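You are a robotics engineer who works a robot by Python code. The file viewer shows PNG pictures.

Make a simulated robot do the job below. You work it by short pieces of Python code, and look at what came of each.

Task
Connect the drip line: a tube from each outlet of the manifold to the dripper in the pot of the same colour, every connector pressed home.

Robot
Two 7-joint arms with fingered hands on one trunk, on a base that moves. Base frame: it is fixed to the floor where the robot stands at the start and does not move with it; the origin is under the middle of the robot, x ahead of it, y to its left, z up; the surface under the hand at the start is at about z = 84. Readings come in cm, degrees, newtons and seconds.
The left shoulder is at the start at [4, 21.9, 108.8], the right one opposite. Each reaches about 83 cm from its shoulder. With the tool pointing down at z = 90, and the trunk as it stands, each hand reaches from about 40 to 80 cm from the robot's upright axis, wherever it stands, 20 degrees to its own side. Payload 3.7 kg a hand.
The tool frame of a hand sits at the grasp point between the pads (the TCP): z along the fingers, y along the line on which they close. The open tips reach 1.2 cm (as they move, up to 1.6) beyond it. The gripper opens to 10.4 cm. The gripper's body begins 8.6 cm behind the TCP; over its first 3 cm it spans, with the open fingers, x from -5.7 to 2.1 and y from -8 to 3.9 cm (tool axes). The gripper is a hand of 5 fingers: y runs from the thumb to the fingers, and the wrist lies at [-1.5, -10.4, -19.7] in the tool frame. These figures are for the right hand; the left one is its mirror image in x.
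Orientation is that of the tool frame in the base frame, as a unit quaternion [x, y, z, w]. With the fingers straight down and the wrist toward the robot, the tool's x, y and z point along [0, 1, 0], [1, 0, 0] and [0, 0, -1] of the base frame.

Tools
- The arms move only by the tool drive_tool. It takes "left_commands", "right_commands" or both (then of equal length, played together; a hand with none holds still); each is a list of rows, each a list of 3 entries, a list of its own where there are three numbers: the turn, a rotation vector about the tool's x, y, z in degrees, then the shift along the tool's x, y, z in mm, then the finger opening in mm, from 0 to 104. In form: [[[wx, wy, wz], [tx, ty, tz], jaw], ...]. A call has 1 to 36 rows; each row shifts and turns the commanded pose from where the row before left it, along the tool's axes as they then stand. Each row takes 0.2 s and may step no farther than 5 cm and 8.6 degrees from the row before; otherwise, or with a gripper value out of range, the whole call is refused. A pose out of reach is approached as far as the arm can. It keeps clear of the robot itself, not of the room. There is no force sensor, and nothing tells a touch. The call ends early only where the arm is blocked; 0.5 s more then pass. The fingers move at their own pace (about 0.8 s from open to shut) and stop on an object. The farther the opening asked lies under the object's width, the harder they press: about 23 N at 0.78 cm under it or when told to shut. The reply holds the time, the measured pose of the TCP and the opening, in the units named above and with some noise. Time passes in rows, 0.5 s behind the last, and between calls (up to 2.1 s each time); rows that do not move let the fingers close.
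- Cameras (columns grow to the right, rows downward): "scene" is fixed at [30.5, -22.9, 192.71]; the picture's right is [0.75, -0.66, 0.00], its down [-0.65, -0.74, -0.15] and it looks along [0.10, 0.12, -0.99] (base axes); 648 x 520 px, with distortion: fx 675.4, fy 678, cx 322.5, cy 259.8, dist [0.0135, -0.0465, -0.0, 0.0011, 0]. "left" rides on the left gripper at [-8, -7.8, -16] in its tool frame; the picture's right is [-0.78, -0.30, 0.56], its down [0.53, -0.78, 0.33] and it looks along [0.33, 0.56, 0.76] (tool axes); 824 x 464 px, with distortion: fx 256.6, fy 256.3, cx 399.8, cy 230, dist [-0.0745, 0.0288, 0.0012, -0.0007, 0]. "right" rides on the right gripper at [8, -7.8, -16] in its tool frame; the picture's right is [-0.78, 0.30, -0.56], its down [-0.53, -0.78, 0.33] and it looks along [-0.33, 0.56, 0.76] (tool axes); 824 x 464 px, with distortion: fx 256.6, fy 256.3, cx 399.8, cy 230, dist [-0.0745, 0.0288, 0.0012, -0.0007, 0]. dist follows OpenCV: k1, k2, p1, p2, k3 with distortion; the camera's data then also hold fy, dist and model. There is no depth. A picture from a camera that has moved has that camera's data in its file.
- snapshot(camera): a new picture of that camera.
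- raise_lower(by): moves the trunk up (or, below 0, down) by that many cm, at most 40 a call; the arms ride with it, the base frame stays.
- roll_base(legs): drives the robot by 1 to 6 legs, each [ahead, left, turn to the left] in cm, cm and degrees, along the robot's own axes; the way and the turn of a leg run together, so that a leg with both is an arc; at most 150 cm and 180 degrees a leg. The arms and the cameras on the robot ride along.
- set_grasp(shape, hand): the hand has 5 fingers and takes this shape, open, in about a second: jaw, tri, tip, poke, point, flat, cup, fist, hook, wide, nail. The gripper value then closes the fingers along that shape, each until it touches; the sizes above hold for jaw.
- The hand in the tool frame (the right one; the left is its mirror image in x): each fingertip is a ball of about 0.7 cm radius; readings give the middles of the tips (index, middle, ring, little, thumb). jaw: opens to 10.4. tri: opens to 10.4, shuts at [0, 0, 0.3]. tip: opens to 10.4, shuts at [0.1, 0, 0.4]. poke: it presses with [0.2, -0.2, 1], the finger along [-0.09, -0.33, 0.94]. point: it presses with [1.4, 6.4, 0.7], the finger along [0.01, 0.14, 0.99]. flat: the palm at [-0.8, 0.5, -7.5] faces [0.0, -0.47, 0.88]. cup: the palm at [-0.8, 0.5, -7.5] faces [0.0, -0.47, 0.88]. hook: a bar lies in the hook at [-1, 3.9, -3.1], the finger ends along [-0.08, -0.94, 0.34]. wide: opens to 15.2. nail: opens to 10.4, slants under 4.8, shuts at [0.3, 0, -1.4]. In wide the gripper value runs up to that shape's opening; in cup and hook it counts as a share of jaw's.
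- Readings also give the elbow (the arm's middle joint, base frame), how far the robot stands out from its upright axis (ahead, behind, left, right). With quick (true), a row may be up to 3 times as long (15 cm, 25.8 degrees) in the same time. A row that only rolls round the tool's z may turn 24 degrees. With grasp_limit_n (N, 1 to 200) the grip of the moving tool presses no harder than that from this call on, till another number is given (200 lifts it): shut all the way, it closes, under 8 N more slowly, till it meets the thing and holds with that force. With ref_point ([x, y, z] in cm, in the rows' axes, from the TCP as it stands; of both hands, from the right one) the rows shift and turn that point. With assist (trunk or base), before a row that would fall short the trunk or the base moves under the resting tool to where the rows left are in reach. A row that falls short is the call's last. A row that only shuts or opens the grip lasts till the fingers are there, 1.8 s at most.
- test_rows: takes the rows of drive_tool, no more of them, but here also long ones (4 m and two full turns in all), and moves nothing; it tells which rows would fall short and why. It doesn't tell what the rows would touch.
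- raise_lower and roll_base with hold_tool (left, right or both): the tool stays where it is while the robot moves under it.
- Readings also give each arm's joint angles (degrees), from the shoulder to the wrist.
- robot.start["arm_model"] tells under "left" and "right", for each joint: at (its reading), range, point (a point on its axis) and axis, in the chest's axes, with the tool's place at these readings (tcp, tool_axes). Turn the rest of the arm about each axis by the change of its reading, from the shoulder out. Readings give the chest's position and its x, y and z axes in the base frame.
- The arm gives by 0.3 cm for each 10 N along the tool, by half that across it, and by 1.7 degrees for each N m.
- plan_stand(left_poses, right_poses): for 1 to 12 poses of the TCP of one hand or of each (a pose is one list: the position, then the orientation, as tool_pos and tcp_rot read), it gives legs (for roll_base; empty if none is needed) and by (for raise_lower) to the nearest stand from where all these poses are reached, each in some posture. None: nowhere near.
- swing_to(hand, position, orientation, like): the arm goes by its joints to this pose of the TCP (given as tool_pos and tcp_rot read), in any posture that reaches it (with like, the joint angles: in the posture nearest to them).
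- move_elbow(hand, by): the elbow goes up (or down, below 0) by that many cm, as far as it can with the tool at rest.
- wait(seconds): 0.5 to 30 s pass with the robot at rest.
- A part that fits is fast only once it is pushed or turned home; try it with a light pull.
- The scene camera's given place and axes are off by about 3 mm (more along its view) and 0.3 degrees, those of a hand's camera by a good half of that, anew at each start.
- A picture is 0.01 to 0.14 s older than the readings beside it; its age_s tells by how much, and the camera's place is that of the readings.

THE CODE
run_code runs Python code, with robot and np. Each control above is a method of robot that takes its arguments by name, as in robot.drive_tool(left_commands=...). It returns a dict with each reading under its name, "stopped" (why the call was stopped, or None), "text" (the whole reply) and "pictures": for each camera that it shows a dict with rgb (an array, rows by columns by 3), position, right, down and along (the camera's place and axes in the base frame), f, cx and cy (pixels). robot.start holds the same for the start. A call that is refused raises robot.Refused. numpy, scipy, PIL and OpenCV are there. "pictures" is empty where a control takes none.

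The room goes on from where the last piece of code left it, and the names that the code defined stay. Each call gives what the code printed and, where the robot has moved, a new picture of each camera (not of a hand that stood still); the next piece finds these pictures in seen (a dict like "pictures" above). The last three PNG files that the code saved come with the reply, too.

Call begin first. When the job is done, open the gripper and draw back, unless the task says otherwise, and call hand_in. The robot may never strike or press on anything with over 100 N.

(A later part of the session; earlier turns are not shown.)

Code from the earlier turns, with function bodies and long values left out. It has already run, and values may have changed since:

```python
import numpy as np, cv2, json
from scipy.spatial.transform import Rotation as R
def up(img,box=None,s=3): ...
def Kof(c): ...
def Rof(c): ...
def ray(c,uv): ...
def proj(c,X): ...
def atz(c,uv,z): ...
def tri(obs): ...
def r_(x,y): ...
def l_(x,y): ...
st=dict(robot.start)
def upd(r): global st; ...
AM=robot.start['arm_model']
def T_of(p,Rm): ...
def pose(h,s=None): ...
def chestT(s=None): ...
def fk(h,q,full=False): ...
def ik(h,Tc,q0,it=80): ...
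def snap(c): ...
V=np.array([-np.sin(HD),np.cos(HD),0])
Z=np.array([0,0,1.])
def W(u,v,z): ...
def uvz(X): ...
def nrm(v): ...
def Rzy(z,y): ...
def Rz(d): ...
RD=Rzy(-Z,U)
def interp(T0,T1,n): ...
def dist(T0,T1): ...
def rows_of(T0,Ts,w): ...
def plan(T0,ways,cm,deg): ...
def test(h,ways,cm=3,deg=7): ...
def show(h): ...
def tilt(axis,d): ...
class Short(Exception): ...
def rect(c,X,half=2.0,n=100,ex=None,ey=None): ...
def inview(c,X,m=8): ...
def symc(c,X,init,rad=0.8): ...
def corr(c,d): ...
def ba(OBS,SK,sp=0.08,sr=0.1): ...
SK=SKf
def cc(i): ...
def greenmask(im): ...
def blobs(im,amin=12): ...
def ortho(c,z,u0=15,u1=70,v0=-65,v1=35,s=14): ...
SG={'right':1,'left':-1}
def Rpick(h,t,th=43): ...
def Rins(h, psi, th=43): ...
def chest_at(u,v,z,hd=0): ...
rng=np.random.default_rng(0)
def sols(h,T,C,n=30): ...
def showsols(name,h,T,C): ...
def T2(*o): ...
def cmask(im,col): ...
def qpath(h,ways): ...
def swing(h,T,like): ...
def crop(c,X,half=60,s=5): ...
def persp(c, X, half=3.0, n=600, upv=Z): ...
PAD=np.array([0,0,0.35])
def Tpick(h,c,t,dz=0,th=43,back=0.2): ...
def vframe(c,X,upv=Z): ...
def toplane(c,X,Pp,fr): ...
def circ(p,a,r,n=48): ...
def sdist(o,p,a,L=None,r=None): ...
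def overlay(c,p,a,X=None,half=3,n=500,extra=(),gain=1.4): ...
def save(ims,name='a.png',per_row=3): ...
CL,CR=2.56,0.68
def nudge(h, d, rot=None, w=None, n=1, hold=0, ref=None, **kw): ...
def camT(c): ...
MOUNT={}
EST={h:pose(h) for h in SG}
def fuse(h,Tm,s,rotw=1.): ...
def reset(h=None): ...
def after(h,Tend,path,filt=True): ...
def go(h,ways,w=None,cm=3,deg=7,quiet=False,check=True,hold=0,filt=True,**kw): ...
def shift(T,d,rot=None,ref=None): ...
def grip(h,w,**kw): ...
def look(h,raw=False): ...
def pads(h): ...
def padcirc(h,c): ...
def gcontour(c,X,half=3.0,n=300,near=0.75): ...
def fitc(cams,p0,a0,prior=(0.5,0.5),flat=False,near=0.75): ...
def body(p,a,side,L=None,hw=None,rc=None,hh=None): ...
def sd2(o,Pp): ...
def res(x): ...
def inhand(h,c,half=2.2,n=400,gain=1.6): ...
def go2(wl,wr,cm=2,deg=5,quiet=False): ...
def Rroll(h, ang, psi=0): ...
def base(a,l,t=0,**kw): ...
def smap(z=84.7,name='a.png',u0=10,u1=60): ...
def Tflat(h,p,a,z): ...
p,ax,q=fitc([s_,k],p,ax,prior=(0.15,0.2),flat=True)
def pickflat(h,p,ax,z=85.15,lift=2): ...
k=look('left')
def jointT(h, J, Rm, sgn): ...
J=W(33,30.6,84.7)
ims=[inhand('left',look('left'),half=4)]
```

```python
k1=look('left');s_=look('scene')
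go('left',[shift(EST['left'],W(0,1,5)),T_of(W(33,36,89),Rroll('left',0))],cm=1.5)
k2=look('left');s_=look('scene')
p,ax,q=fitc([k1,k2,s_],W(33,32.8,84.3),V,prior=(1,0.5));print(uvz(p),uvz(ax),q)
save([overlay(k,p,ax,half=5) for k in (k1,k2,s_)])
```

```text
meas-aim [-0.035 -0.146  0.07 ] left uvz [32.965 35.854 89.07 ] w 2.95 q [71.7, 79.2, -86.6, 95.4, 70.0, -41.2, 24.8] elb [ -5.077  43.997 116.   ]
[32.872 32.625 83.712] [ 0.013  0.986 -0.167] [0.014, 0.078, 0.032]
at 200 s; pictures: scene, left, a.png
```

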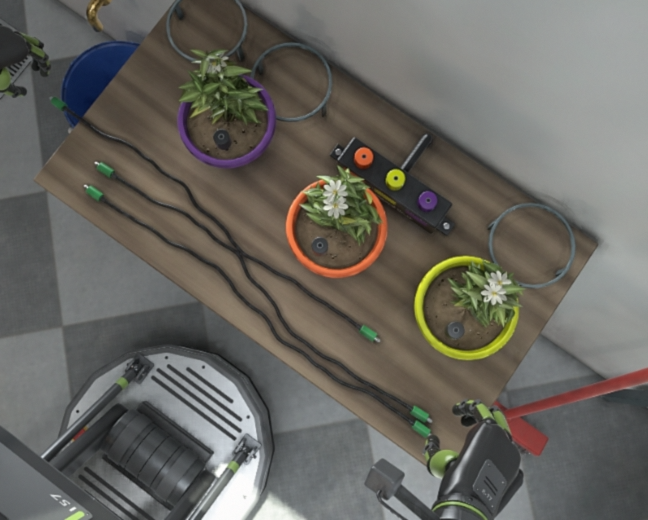

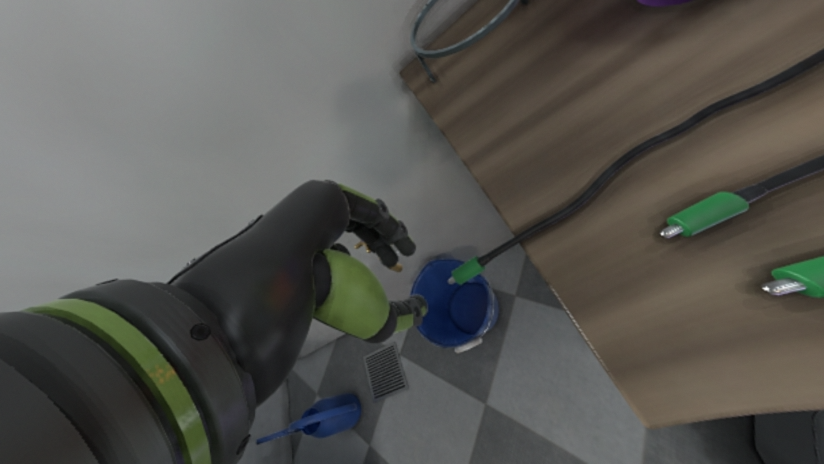

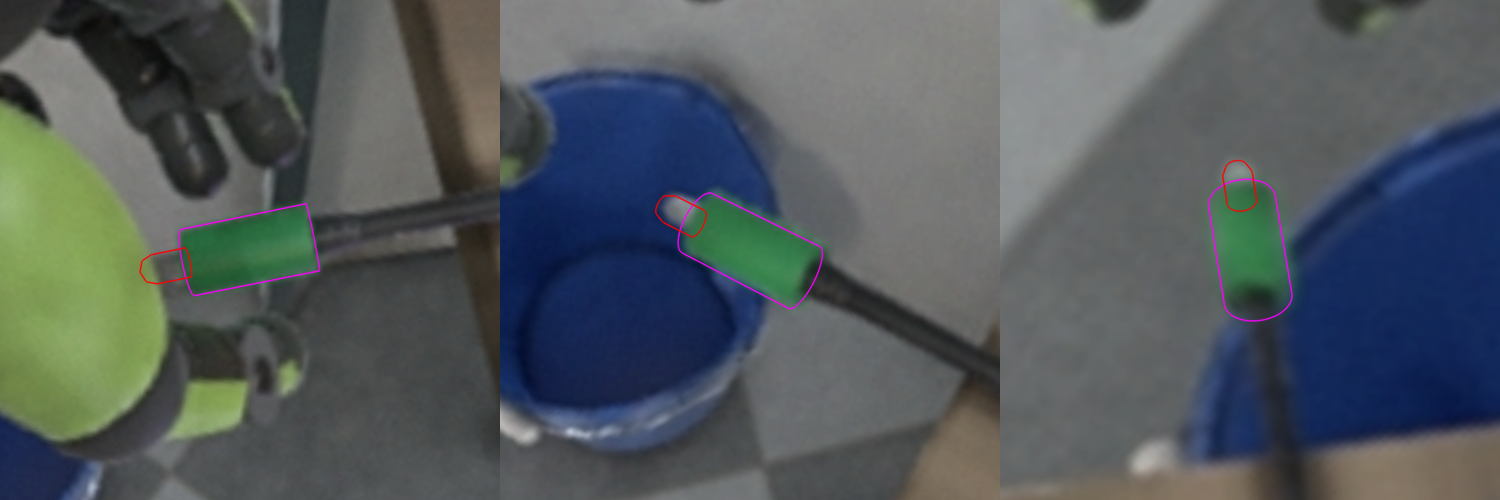

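```python
def Tgrv(h,p,a,th,back=0.35,off=0):
    # hand leans over the tube side; connector axis 'a' lies th deg from tool z, toward the little finger
    y=SG[h]*nrm(np.cross(a,-Z));dn=-Z-a*(-Z@a);dn=nrm(dn);t=np.radians(th)
    Rm=Rzy(np.cos(t)*a+np.sin(t)*dn,y)
    return T_of(p-back*a-Rm@(PAD+[0,0.1,0])-off*dn,Rm)
T=Tgrv('left',p,ax,35,off=3.5);print('cam',uvz((Tgrv('left',p,ax,35)@MOUNT['left'])[:3,3]))
go('left',[T_of(W(33,34,90),Rroll('left',-20)),T],w=30)
k3=look('left');s_=look('scene')
p,ax,q=fitc([k1,k2,k3,s_],p,ax,prior=(0.5,0.3));print(uvz(p),uvz(ax),q)
save([overlay(k,p,ax,half=3,n=400) for k in (k1,k2,k3,s_)],per_row=4)
```

```text
cam [24.735 15.112 89.586]
meas-aim [-0.025  0.037  0.033] left uvz [32.747 32.655 87.5  ] w 2.95 q [69.0, 61.6, -95.1, 108.5, 15.5, -81.8, 48.1] elb [  2.884  39.818 112.36 ]
[32.923 32.628 83.592] [ 0.01   0.983 -0.185] [0.013, 0.07, 0.016]
at 202 s; pictures: scene, left, a.png
```

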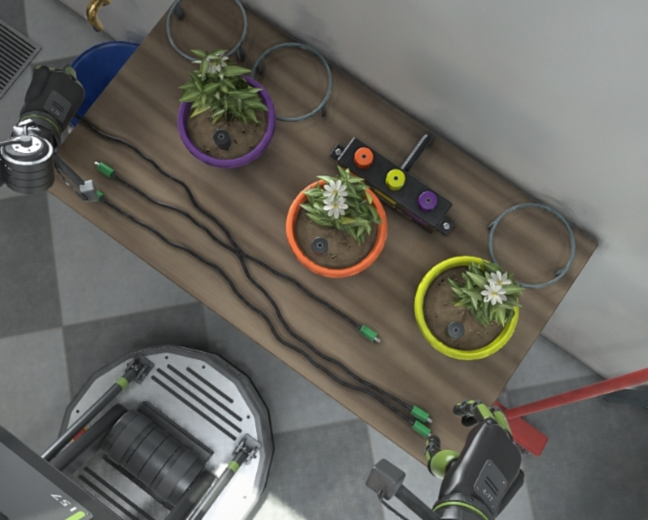

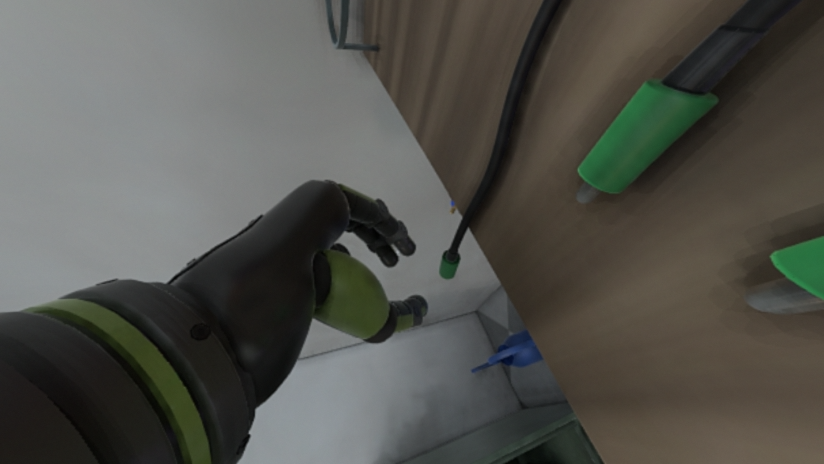

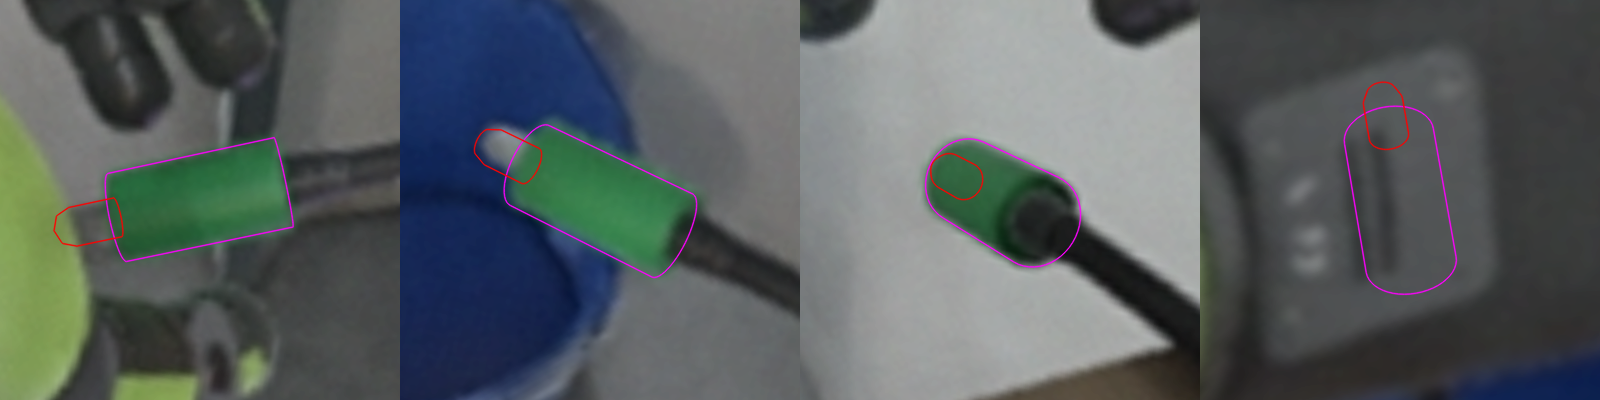

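```python
go('left',Tgrv('left',p,ax,35,off=1.0),cm=1)
k4=look('left');p,ax,q=fitc([k1,k3,k4],p,ax,prior=(0.3,0.2));print(uvz(p),uvz(ax),q)
go('left',Tgrv('left',p,ax,35),cm=0.5)
k5=look('left');ims=[inhand('left',k5)]
grip('left',18);ims.append(inhand('left',look('left')))
grip('left',0,grasp_limit_n=10);ims.append(inhand('left',look('left')))
for i in range(3):
    upd(robot.wait(seconds=1.5));ims.append(inhand('left',look('left')));print(st['left_width'],st['left_fingertips'])
save(ims)
```

```text
meas-aim [-0.092 -0.079 -0.   ] left uvz [32.726 32.146 84.89 ] w 2.95 q [68.3, 59.7, -97.9, 106.1, 14.6, -80.2, 51.6] elb [  3.774  39.119 111.69 ]
[32.916 32.632 83.599] [ 0.023  0.98  -0.198] [0.009, 0.019, 0.048]
meas-aim [-0.141 -0.001 -0.022] left uvz [32.662 32.048 83.9  ] w 2.95 q [67.3, 59.4, -97.9, 105.3, 14.2, -78.6, 52.2] elb [  3.512  39.142 111.48 ]
left width 1.55 tips [-0.78, 1.49, 0.37] [-0.01, -1.5, 0.21]
left width 0.61 tips [-0.95, 1.02, 0.49] [0.0, -1.17, 0.23]
0.51 [[-0.97, 0.92, 0.45], [0.86, 1.01, 0.38], [2.5, -0.35, -6.62], [3.63, -0.6, -6.93], [-0.05, -1.13, 0.29]]
0.68 [[-0.97, 0.92, 0.45], [0.86, 1.01, 0.38], [2.5, -0.35, -6.62], [3.63, -0.6, -6.93], [-0.05, -1.13, 0.29]]
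0.68 [[-0.97, 0.92, 0.45], [0.86, 1.01, 0.38], [2.5, -0.35, -6.62], [3.63, -0.6, -6.93], [-0.05, -1.13, 0.29]]
at 211 s; pictures: scene, left, a.png
```

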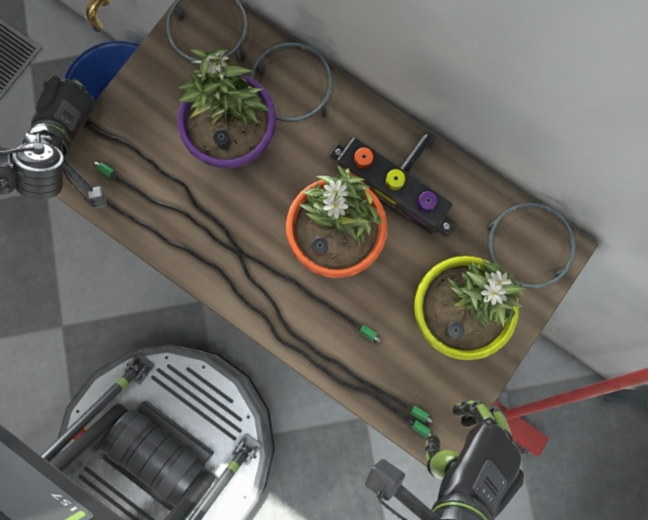

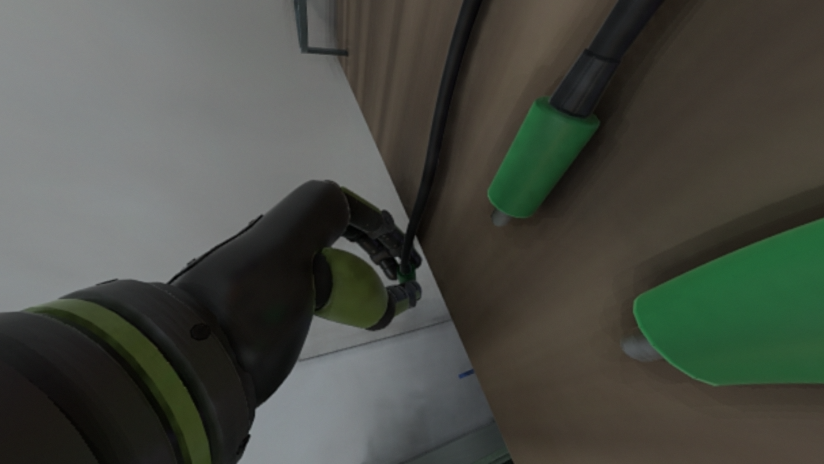

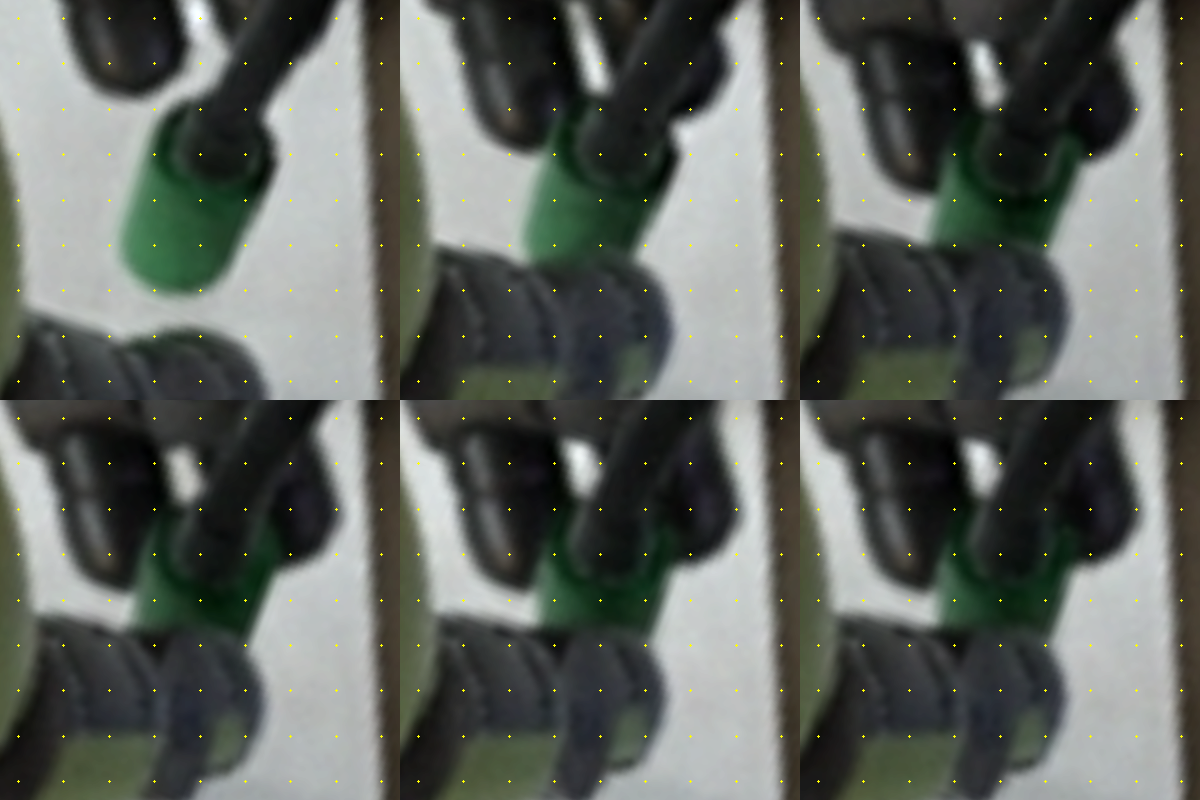

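```python
Ein=EST['left'].copy();IH={'left':(np.linalg.inv(Ein)@np.r_[p,1],Ein[:3,:3].T@ax)};IH['left']=(IH['left'][0][:3],IH['left'][1]);print(IH)
ims=[]
for T in (shift(EST['left'],W(0,-1,5)),T_of(W(31,25,95),Rroll('left',-20)),T_of(W(30,18,100),Rroll('left',10)),T_of(W(30,10,102),Rroll('left',35))):
    go('left',T,cm=1.5,deg=5);ims.append(inhand('left',look('left')))
save(ims,per_row=4)
```

```text
{'left': (array([0.182, 0.136, 0.623]), array([0.573, 0.002, 0.82 ]))}
meas-aim [-0.082 -0.028  0.066] left uvz [32.686 31.045 88.99 ] w 0.58 q [71.5, 61.3, -94.5, 110.9, 18.9, -83.8, 47.3] elb [  3.089  39.687 112.93 ]
meas-aim [-0.006 -0.059  0.13 ] left uvz [30.994 24.941 95.13 ] w 0.68 q [77.3, 67.8, -84.2, 120.0, 41.6, -78.6, 50.6] elb [  0.678  41.545 115.9  ]
meas-aim [-0.119 -0.084 -0.05 ] left uvz [29.881 17.916 99.95 ] w 0.62 q [77.4, 73.7, -74.4, 120.8, 66.4, -63.3, 54.4] elb [ -2.372  43.055 116.87 ]
meas-aim [0.217 0.119 0.07 ] left uvz [ 30.217  10.119 102.07 ] w 0.64 q [73.3, 72.8, -73.5, 120.3, 76.1, -44.7, 62.6] elb [ -1.659  42.646 116.25 ]
at 219 s; pictures: scene, left, a.png
```

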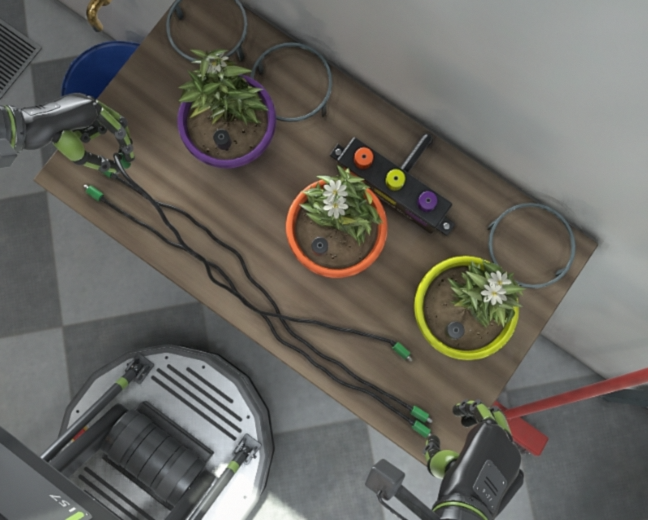

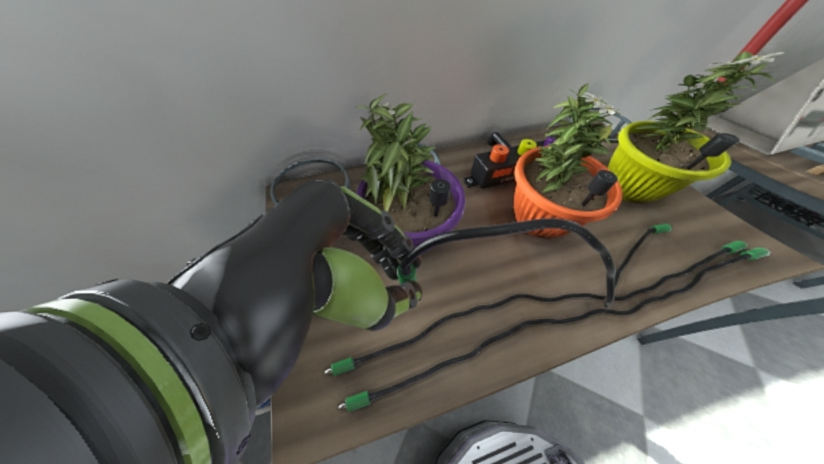

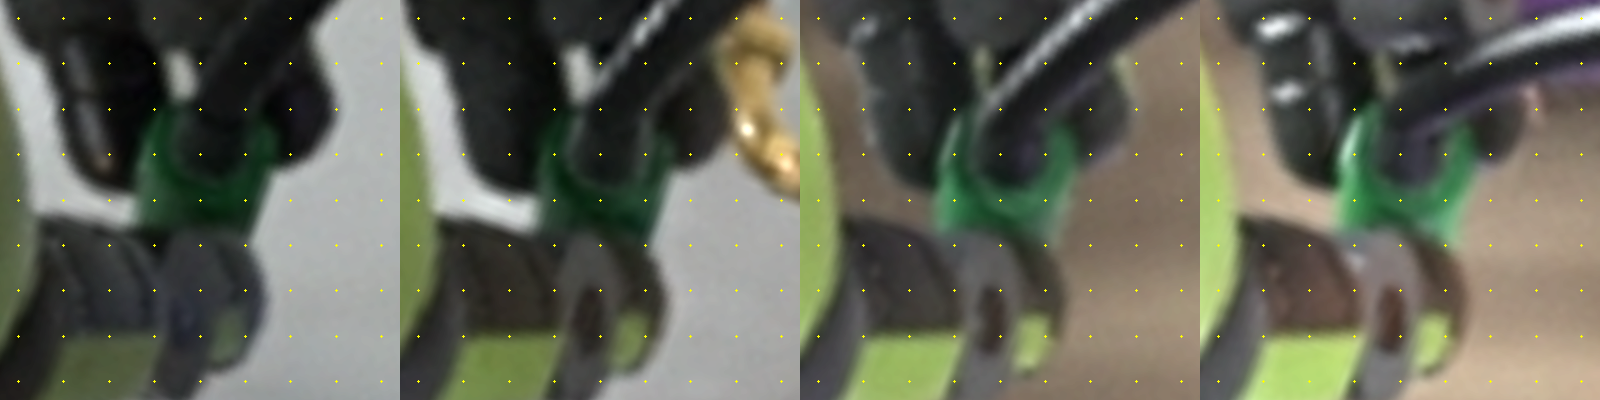

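```python
HS=np.array([(0.9,1.5,0.4,.8),(-0.9,1.5,0.4,.8),(0,-1.5,.3,.8),(0.9,3.2,-2,1),(-0.9,3.2,-2,1),(0,-2.8,-2.5,1.1),(0.5,-3.3,-5.5,1.9),(0.8,3,-6.5,1.6),(-2,3,-6.5,1.6),(-4.2,2,-7,1.6),(-2.8,0.5,-4.3,1.2),(-4,0,-5.2,1.2),(0,0,-9,2.3),(-3.5,-0.5,-9.5,2.3),(0,-3.5,-10.5,2.4),(-3.3,-3.5,-11.5,2.4),(-1.5,-5.8,-13.6,4.0),(-1.5,-8,-16.5,3.8),(-1.5,-10.4,-19.7,5.8),(8.4,-8.5,-17,2.8),(4,-8,-16.5,1.5)])
def spheres(h,T,q=None,C=None):
    S_=HS.copy();S_[:,0]*=SG[h];Pp=S_[:,:3]@T[:3,:3].T+T[:3,3];r=S_[:,3]
    if q is not None:
        C=chestT() if C is None else C;_,pp,_=fk(h,q,True);pp=pp@C[:3,:3].T+C[:3,3]
        fa=[pp[5]+(pp[3]-pp[5])*s for s in np.linspace(.2,1,5)];ua=[pp[3]+(pp[1]-pp[3])*s for s in (.25,.5)]
        Pp=np.vstack([Pp,fa,ua]);r=np.r_[r,[4.6,4.6,4.6,5,6],[5.5,5.5]]
    return uvz(Pp),r
def cyl(Pp,c,r,top):
    d=np.hypot(Pp[:,0]-c[0],Pp[:,1]-c[1])-r;e=Pp[:,2]-top
    return np.hypot(np.maximum(d,0),np.maximum(e,0))+np.minimum(np.maximum(d,e),0)
def box(Pp,lo,hi):
    d=np.maximum(np.array(lo)-Pp,Pp-np.array(hi));return np.linalg.norm(np.maximum(d,0),axis=1)+np.minimum(d.max(1),0)
POTS={'O':(40.9,-18.95),'Y':(41.9,-40.85),'P':(44.95,3.9)}
PL={'O':((43.2,-18.3),5.5,105),'Y':((44,-41.3),5,106),'P':((47,5),6.3,106)}
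def clear(h,T,q=None,C=None,other=None):
    Pp,r=spheres(h,T,q,C);o={}
    o['table']=box(Pp,(20.3,-54,80),(65.3,27.5,84.35));o['wall']=65.5-Pp[:,0]
    o['mani']=box(Pp,(50.3,-31,80),(55.9,-12.3,89.4))
    for k,c in POTS.items():
        o['pot'+k]=cyl(Pp,c,np.clip(4.9+(Pp[:,2]+r*0.7-84.4)*0.3,4.9,7.4),94.8);o['pl'+k]=cyl(Pp,*PL[k])
    for k,X in SK.items(): X=uvz(X);o[k]=cyl(Pp,X,1.5 if k[0]=='m' else 1.2,X[2])
    o['rings']=np.minimum(np.minimum(cyl(Pp,(57.5,-44.5),6.6,89.6),cyl(Pp,(57.5,1.2),6.6,89.6)),cyl(Pp,(57.5,18.5),6.6,89.6))
    o['broom']=np.hypot(Pp[:,1]+74.5,Pp[:,0]-(39.5+(Pp[:,2]-5)*0.204))-1.5
    o['bench2']=box(Pp,(15,-200,0),(70,-84,102))
    if other is not None: o['arm']=(np.linalg.norm(Pp[:,None]-other[0][None],axis=2)-other[1][None]).min(1)
    return {k:float((v-r).min()) for k,v in o.items()}
def worst(o,n=3): return [(k,round(v,1)) for k,v in sorted(o.items(),key=lambda x:x[1])[:n]]
OTH={'left':'right','right':'left'}
def cursph(h): return spheres(h,EST[h],st[h+'_joint angles'])
def pathclear(h,ways,n=4):
    C=chestT();q=np.array(st[h+'_joint angles']);oo={};ot=cursph(OTH[h]);allok=True
    if isinstance(ways,np.ndarray): ways=[ways]
    for T in plan(EST[h],ways,2,6):
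        q,ok=ik(h,np.linalg.inv(C)@T,q);allok&=ok
        for k,v in clear(h,T,q,C,ot).items(): oo[k]=min(oo.get(k,99),v)
    return allok,worst(oo,n),q.round(0)
def viewok(h,T,X):
    Y=(np.linalg.inv(T@MOUNT[h])@np.r_[X,1])[:3]
    if Y[2]<2: return False,None
    u,v=399.8+256.6*Y[0]/Y[2]*.96,230+256.3*Y[1]/Y[2]*.96
    if h=='left': u=799.6-u
    return (70<u<345 and 45<v<420) or (70<u<700 and 45<v<150),(u,v)
def findobs(h,X,dirv,dd,other=None,n=1500,margin=2.0,C=None,q0=None,wrot=0.02,avoid=()):
    # camera near X+dd*dirv
    C=chestT() if C is None else C;q0=np.array(st[h+'_joint angles']) if q0 is None else q0;other=cursph(OTH[h]) if other is None else other
    cand=[];want=X+dd*nrm(dirv)
    for i in range(n):
        Rm=R.from_rotvec(rng.normal(0,0.55,3)).as_matrix()@RD;cp=want+rng.normal(0,2.5,3)
        T=T_of(cp-Rm@MOUNT[h][:3,3],Rm);ok,uv=viewok(h,T,X)
        if not ok: continue
        o=clear(h,T,None,None,other)
        if min(o.values())<margin: continue
        Pp,r=spheres(h,T)
        if any((np.linalg.norm(Pp-np.array(a[:3]),axis=1)-r).min()<a[3] for a in avoid): continue
        cand.append((np.linalg.norm(cp-want)+wrot*dist(T,EST[h])[1],T,uv))
    cand.sort(key=lambda x:x[0])
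    for s,T,uv in cand[:40]:
        q,ok=ik(h,np.linalg.inv(C)@T,q0);rg=np.array(AM[h]['range'])
        if not ok or min((q-rg[:,0]).min(),(rg[:,1]-q).min())<6 or q[5]>-10: continue
        o=clear(h,T,q,C,other)
        if min(o.values())<margin: continue
        print('obs tcp',uvz(T[:3,3]).round(1),'cam',uvz((T@MOUNT[h])[:3,3]).round(1),'z',uvz(T[:3,2]).round(2),'y',uvz(T[:3,1]).round(2),'px',np.round(uv),worst(o),q.round(0));return T
    print('none',len(cand))
def Thold(h,tip,psi):
    # pose that holds the connector upright with its tip end at 'tip'; psi as in Rins
    p_,a_=IH[h];R0=Rins(h,psi,np.degrees(np.arctan2(abs(a_[0]),a_[2])));aw=R0@a_
    Rm=R.from_rotvec(np.cross(aw,-Z)/max(np.linalg.norm(np.cross(aw,-Z)),1e-9)*np.arccos(np.clip(aw@-Z,-1,1))).as_matrix()@R0
    return T_of(tip-Rm@(p_+a_*(CL/2+1.0)),Rm)
for cu,cv in ((-16.5,-9),(-8,-14),(-4,-18)):
  C=chest_at(cu,cv,119)
  for psi in (-20,0,15,30):
    T=Thold('left',SK['mO']-1.0*Z,psi);q,ok=ik('left',np.linalg.inv(C)@T,st['left_joint angles']);print(cu,cv,psi,ok,q.round(0),worst(clear('left',T,q,C),5))
```

```text
-16.5 -9 -20 True [ 73.   4. -79.  53.  39. -48.  93.] [('plO', -0.3), ('mO', 0.2), ('potO', 1.2), ('mani', 2.0), ('plP', 2.9)]
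-16.5 -9 0 True [ 75.   4. -78.  42.  72. -37.  49.] [('plP', -2.2), ('mO', 0.2), ('plO', 1.2), ('potO', 2.0), ('mani', 2.0)]
-16.5 -9 15 False [ 78.  -9. -66.   8. 101. -45.  -5.] [('plP', -3.4), ('mO', 0.2), ('mani', 2.0), ('plO', 2.4), ('potO', 2.8)]
-16.5 -9 30 False [ 78.  -9. -67.   6. 112. -54. -22.] [('plP', -3.4), ('mO', 0.2), ('mani', 2.0), ('plO', 2.9), ('mY', 3.0)]
-8 -14 -20 True [ 68.  22. -79.  88.  31. -60. 106.] [('plO', -0.3), ('mO', 0.2), ('potO', 1.2), ('mani', 2.0), ('plP', 2.8)]
-8 -14 0 True [ 71.  25. -80.  81.  54. -42.  75.] [('plP', -2.2), ('mO', 0.2), ('plO', 1.2), ('potO', 2.0), ('mani', 2.0)]
-8 -14 15 True [ 72.  24. -80.  71.  82. -39.  39.] [('plP', -3.4), ('mO', 0.2), ('mani', 2.0), ('plO', 2.4), ('potO', 2.8)]
-8 -14 30 True [ 72.  18. -75.  55. 103. -49.   4.] [('plP', -3.4), ('mO', 0.2), ('mani', 2.0), ('plO', 2.9), ('mY', 3.0)]
-4 -18 -20 True [ 66.  32. -79. 101.  29. -62. 109.] [('plO', -0.3), ('mO', 0.2), ('potO', 1.2), ('mani', 2.0), ('plP', 2.4)]
-4 -18 0 True [ 69.  35. -80.  94.  51. -44.  79.] [('plP', -2.2), ('mO', 0.2), ('plO', 1.2), ('potO', 2.0), ('mani', 2.0)]
-4 -18 15 True [ 71.  35. -80.  85.  78. -38.  45.] [('plP', -3.4), ('mO', 0.2), ('mani', 2.0), ('plO', 2.4), ('potO', 2.8)]
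-4 -18 30 True [ 71.  30. -77.  72. 102. -46.  10.] [('plP', -3.4), ('mO', 0.2), ('mani', 2.0), ('plO', 2.9), ('mY', 3.0)]
at 219 s; pictures: none, as the robot has not moved
```

```python
go('left',Thold('left',W(28,0,101),-14),cm=1.5,deg=5)
base(6,-5)
ways=[Thold('left',W(42,-7.5,103),-14),Thold('left',W(52,-9,103),-14),Thold('left',SK['mO']+10*Z,-14)]
print(pathclear('left',ways))
s_=smap()
```

```text
meas-aim [-0.076 -0.06  -0.085] left uvz [ 27.744   0.109 103.81 ] w 0.45 q [75.7, 54.8, -73.1, 134.8, 46.5, -71.7, 108.2] elb [  6.751  37.772 114.73 ]
chest [-10.336 -14.229 118.92 ] [-7.36, -16.18, 13.6]
(True, [('plP', 0.9), ('plO', 1.2), ('dP', 7.5), ('wall', 8.6)], array([ 81.,  22., -76.,  84.,  50., -60.,  91.]))
at 223 s; pictures: scene, right, left, a.png
```

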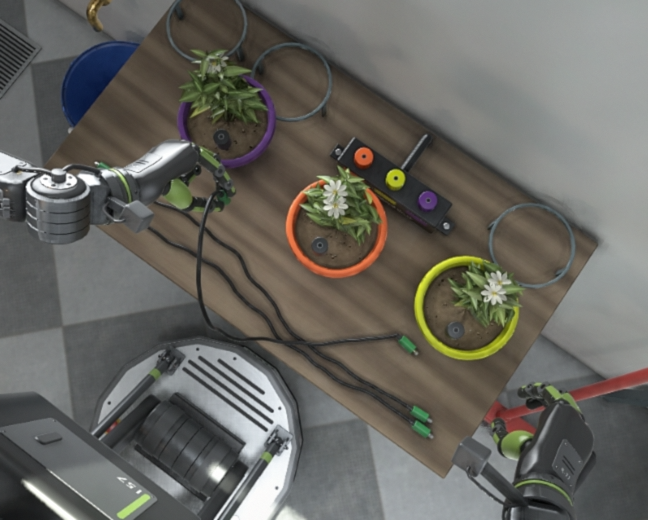

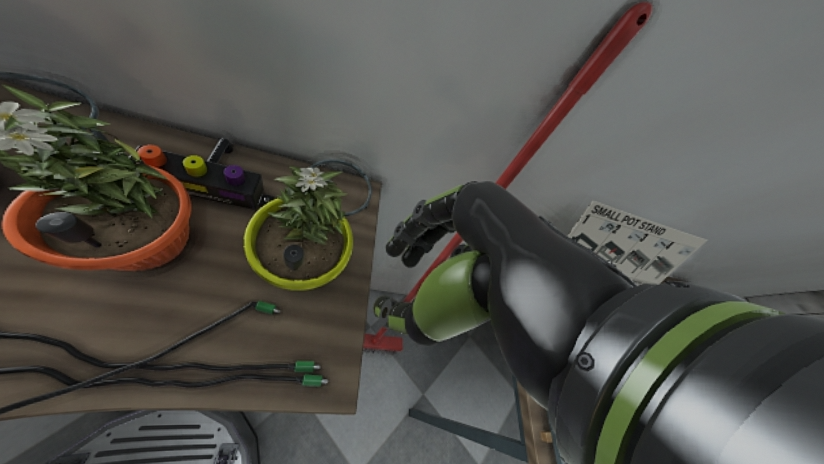

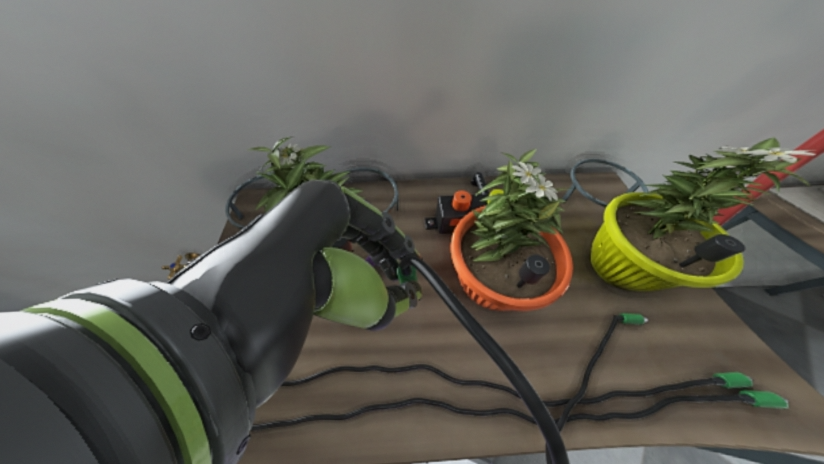

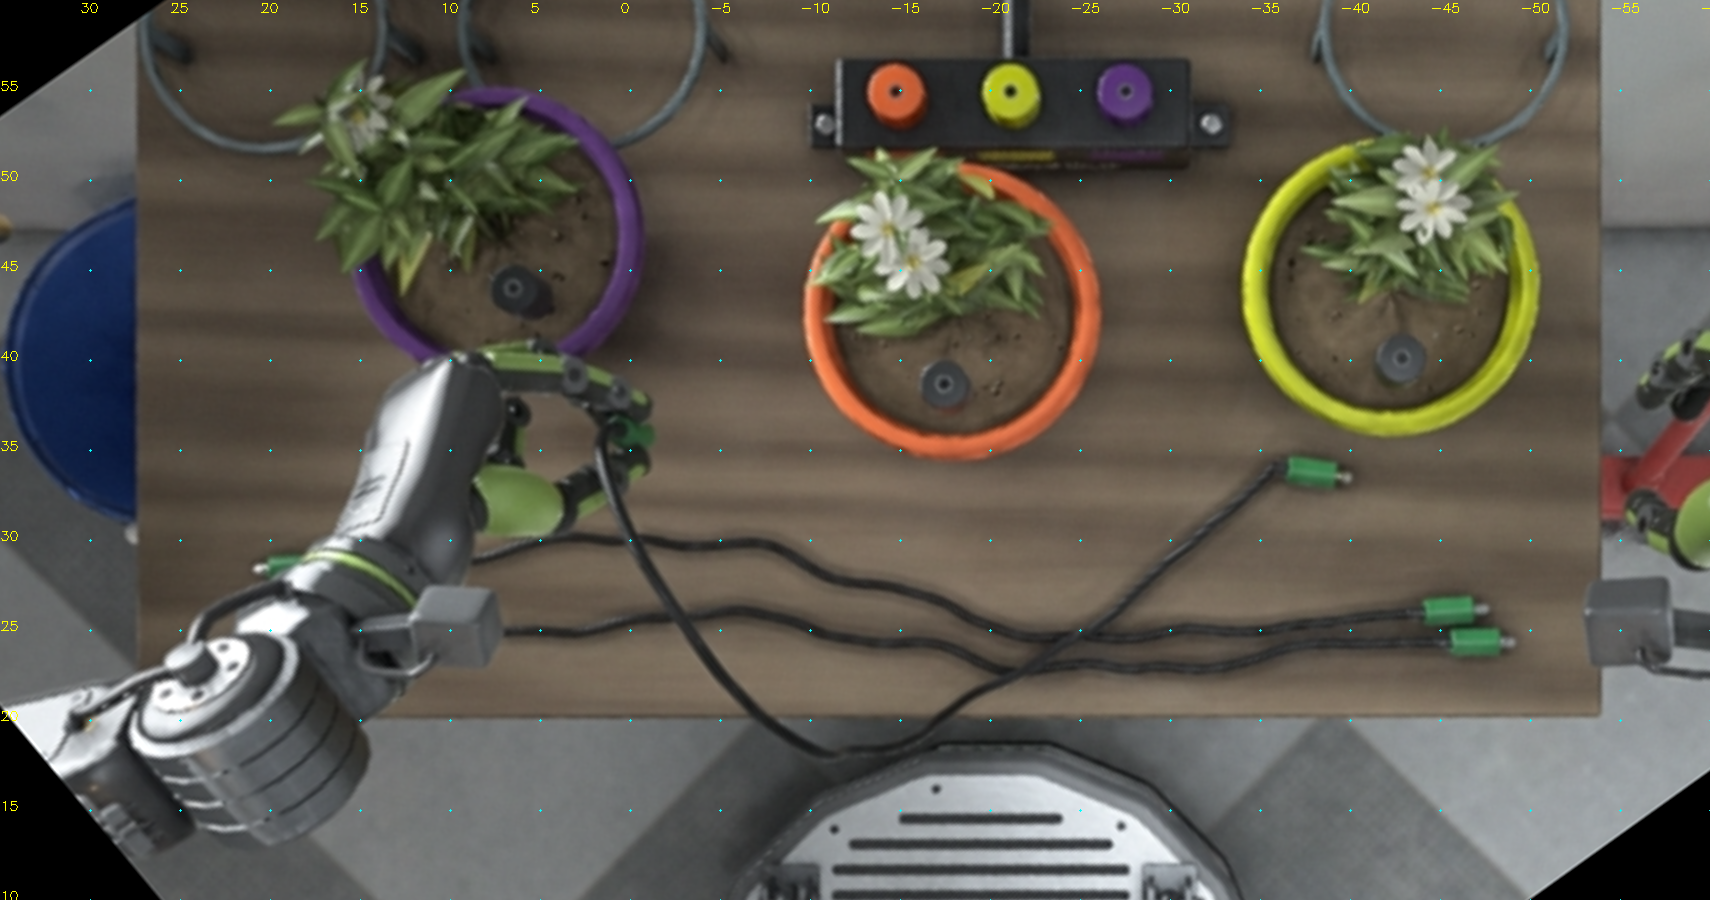

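```python
go('left',ways,cm=1.2,deg=5)
kL=look('left');save([inhand('left',kL)],'b.png')
s_=smap()
def conn(h,T=None):
    T=EST[h] if T is None else T;return T[:3,:3]@IH[h][0]+T[:3,3],T[:3,:3]@IH[h][1]
X=conn('left')[0]
To=findobs('right',X,W(-0.1,-1,0.35),15,n=6000)
```

```text
meas-aim [-0.028  0.09  -0.123] left uvz [ 52.872 -15.353 103.96 ] w 0.51 q [80.7, 22.5, -75.0, 83.7, 49.6, -60.8, 90.7] elb [ 23.025  18.412 114.59 ]
obs tcp [ 50.9 -28.6  95.6] cam [ 50.6 -27.5 115.1] z [-0.48  0.25 -0.84] y [ 0.87  0.29 -0.41] px [232.  79.] [('plY', 2.3), ('mP', 2.3), ('mani', 4.1)] [ 75.  19. -55.  44.  77. -84.  11.]
at 228 s; pictures: scene, left, b.png, a.png
```

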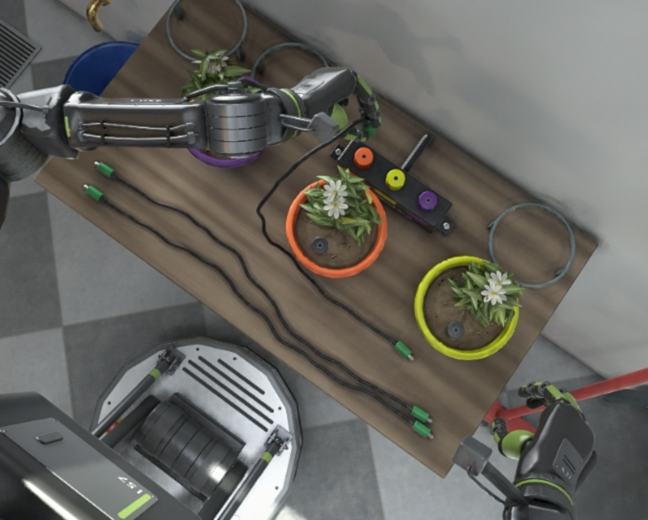

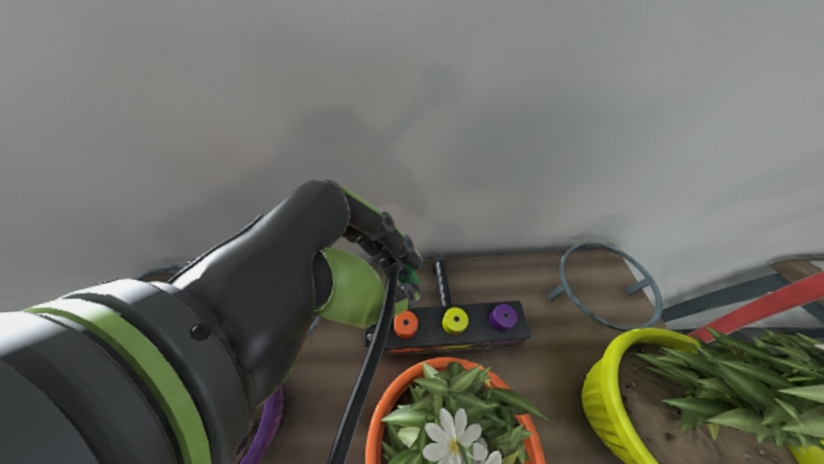

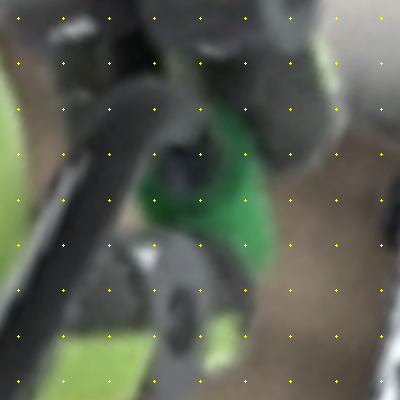

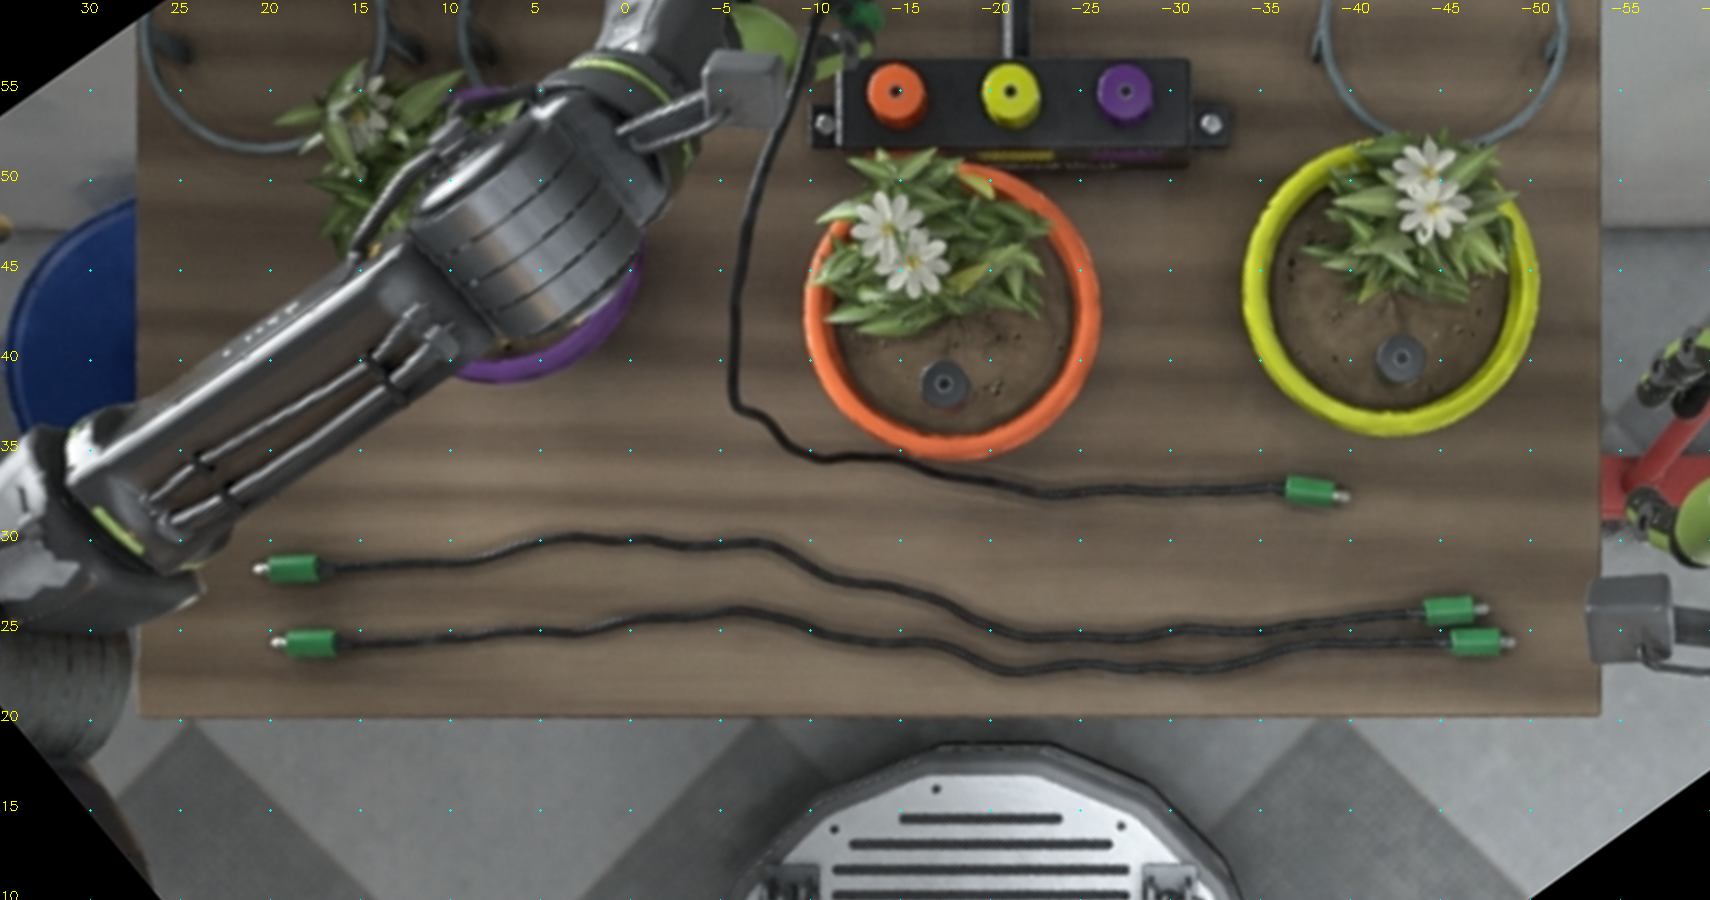

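```python
def findobs(h,X,dirv,dd,other=None,n=6000,margin=2.0,C=None,q0=None,wrot=0.02,avoid=(),sig=0.8,nik=80):
    C=chestT() if C is None else C;q0=np.array(st[h+'_joint angles']) if q0 is None else q0;other=cursph(OTH[h]) if other is None else other
    cand=[];want=X+dd*nrm(dirv)
    for i in range(n):
        Rm=R.from_rotvec(rng.normal(0,sig,3)).as_matrix()@RD;cp=want+rng.normal(0,2.5,3)
        T=T_of(cp-Rm@MOUNT[h][:3,3],Rm);ok,uv=viewok(h,T,X)
        if not ok: continue
        o=clear(h,T,None,None,other)
        if min(o.values())<margin: continue
        Pp,r=spheres(h,T)
        if any((np.linalg.norm(Pp-np.array(a[:3]),axis=1)-r).min()<a[3] for a in avoid): continue
        cand.append((np.linalg.norm(cp-want)+wrot*dist(T,EST[h])[1],T,uv))
    cand.sort(key=lambda x:x[0])
    for s,T,uv in cand[:nik]:
        q,ok=ik(h,np.linalg.inv(C)@T,q0);rg=np.array(AM[h]['range'])
        if not ok or min((q-rg[:,0]).min(),(rg[:,1]-q).min())<6 or q[5]>-10: continue
        o=clear(h,T,q,C,other)
        if min(o.values())<margin: continue
        print('obs tcp',uvz(T[:3,3]).round(1),'cam',uvz((T@MOUNT[h])[:3,3]).round(1),'z',uvz(T[:3,2]).round(2),'y',uvz(T[:3,1]).round(2),'px',np.round(uv),worst(o),q.round(0));return T
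    print('none',len(cand))
Toa=findobs('right',X,W(-0.1,-1,0.3),16,n=15000,margin=3)
Tob=findobs('right',X,W(-0.7,-0.7,0.5),17,n=15000,margin=3)
for T in (Toa,Tob):
    if T is not None: print(pathclear('right',[T]))
```

```text
none 2
obs tcp [ 58.4 -21.9 101.9] cam [ 41.8 -26.6 111.1] z [ 0.42  0.2  -0.89] y [0.47 0.79 0.4 ] px [341. 177.] [('arm', 3.2), ('plY', 3.4), ('wall', 4.3)] [ 71.  27. -60.  67.  83. -42. -35.]
(True, [('plY', -0.7), ('arm', 3.2), ('wall', 4.3), ('plO', 4.7)], array([ 69.,  26., -56.,  67.,  81., -43., -36.]))
at 228 s; pictures: none, as the robot has not moved
```

```python
Toa=findobs('right',X,W(-0.05,-0.8,0.6),18,n=12000,margin=2.2,sig=0.5)
Tob=findobs('right',X,W(-0.8,-0.35,0.45),18,n=12000,margin=2.2,sig=0.6)
for T in (Toa,Tob):
    if T is not None: print(pathclear('right',[shift(T,W(-2,-2,6)),T]))
```

```text
obs tcp [ 54.8 -32.   95.3] cam [ 52.8 -30.  114.6] z [-0.39  0.22 -0.89] y [ 0.91  0.25 -0.33] px [105.  70.] [('plY', 3.2), ('wall', 3.5), ('mP', 3.6)] [ 79.  16. -55.  29.  74. -79.   1.]
obs tcp [ 54.9 -31.1 107.1] cam [ 38.4 -21.8 111.7] z [ 0.53 -0.41 -0.74] y [0.82 0.46 0.33] px [252.  56.] [('plO', 4.2), ('plY', 6.5), ('wall', 7.8)] [ 74.  34. -68.  97.  19. -71.  25.]
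(True, [('plY', -2.5), ('wall', 3.5), ('mP', 3.6), ('mani', 4.2)], array([ 79.,  16., -56.,  29.,  75., -79.,   1.]))
(True, [('plO', 4.2), ('plY', 4.9), ('arm', 7.8), ('wall', 7.8)], array([ 74.,  34., -68.,  97.,  19., -71.,  26.]))
at 228 s; pictures: none, as the robot has not moved
```

```python
def safego(h,ways,lim=0.8,skip=(),**kw):
    ok,w_,q=pathclear(h,ways,8);w_=[x for x in w_ if x[0] not in skip];print(ok,w_[:4],q)
    if not ok or w_[0][1]<lim: raise Short('model says no')
    return go(h,ways,**kw)
safego('right',[shift(Tob,W(-2,-2,6)),Tob],w=12)
kb=look('right');s_=look('scene');kL=look('left')
p,a_=conn('left')
save([overlay(k,p,a_,half=3.5) for k in (kb,s_,kL)])
```

```text
True [('plO', 4.2), ('plY', 4.9), ('arm', 7.8), ('wall', 7.8)] [ 74.  34. -68.  97.  19. -71.  26.]
meas-aim [-0.083  0.259  0.067] right uvz [ 54.851 -30.863 107.14 ] w 1.02 q [74.7, 34.7, -68.5, 98.4, 19.2, -72.0, 26.4] elb [ 19.503 -52.241 112.51 ]
at 231 s; pictures: scene, right, a.png
```

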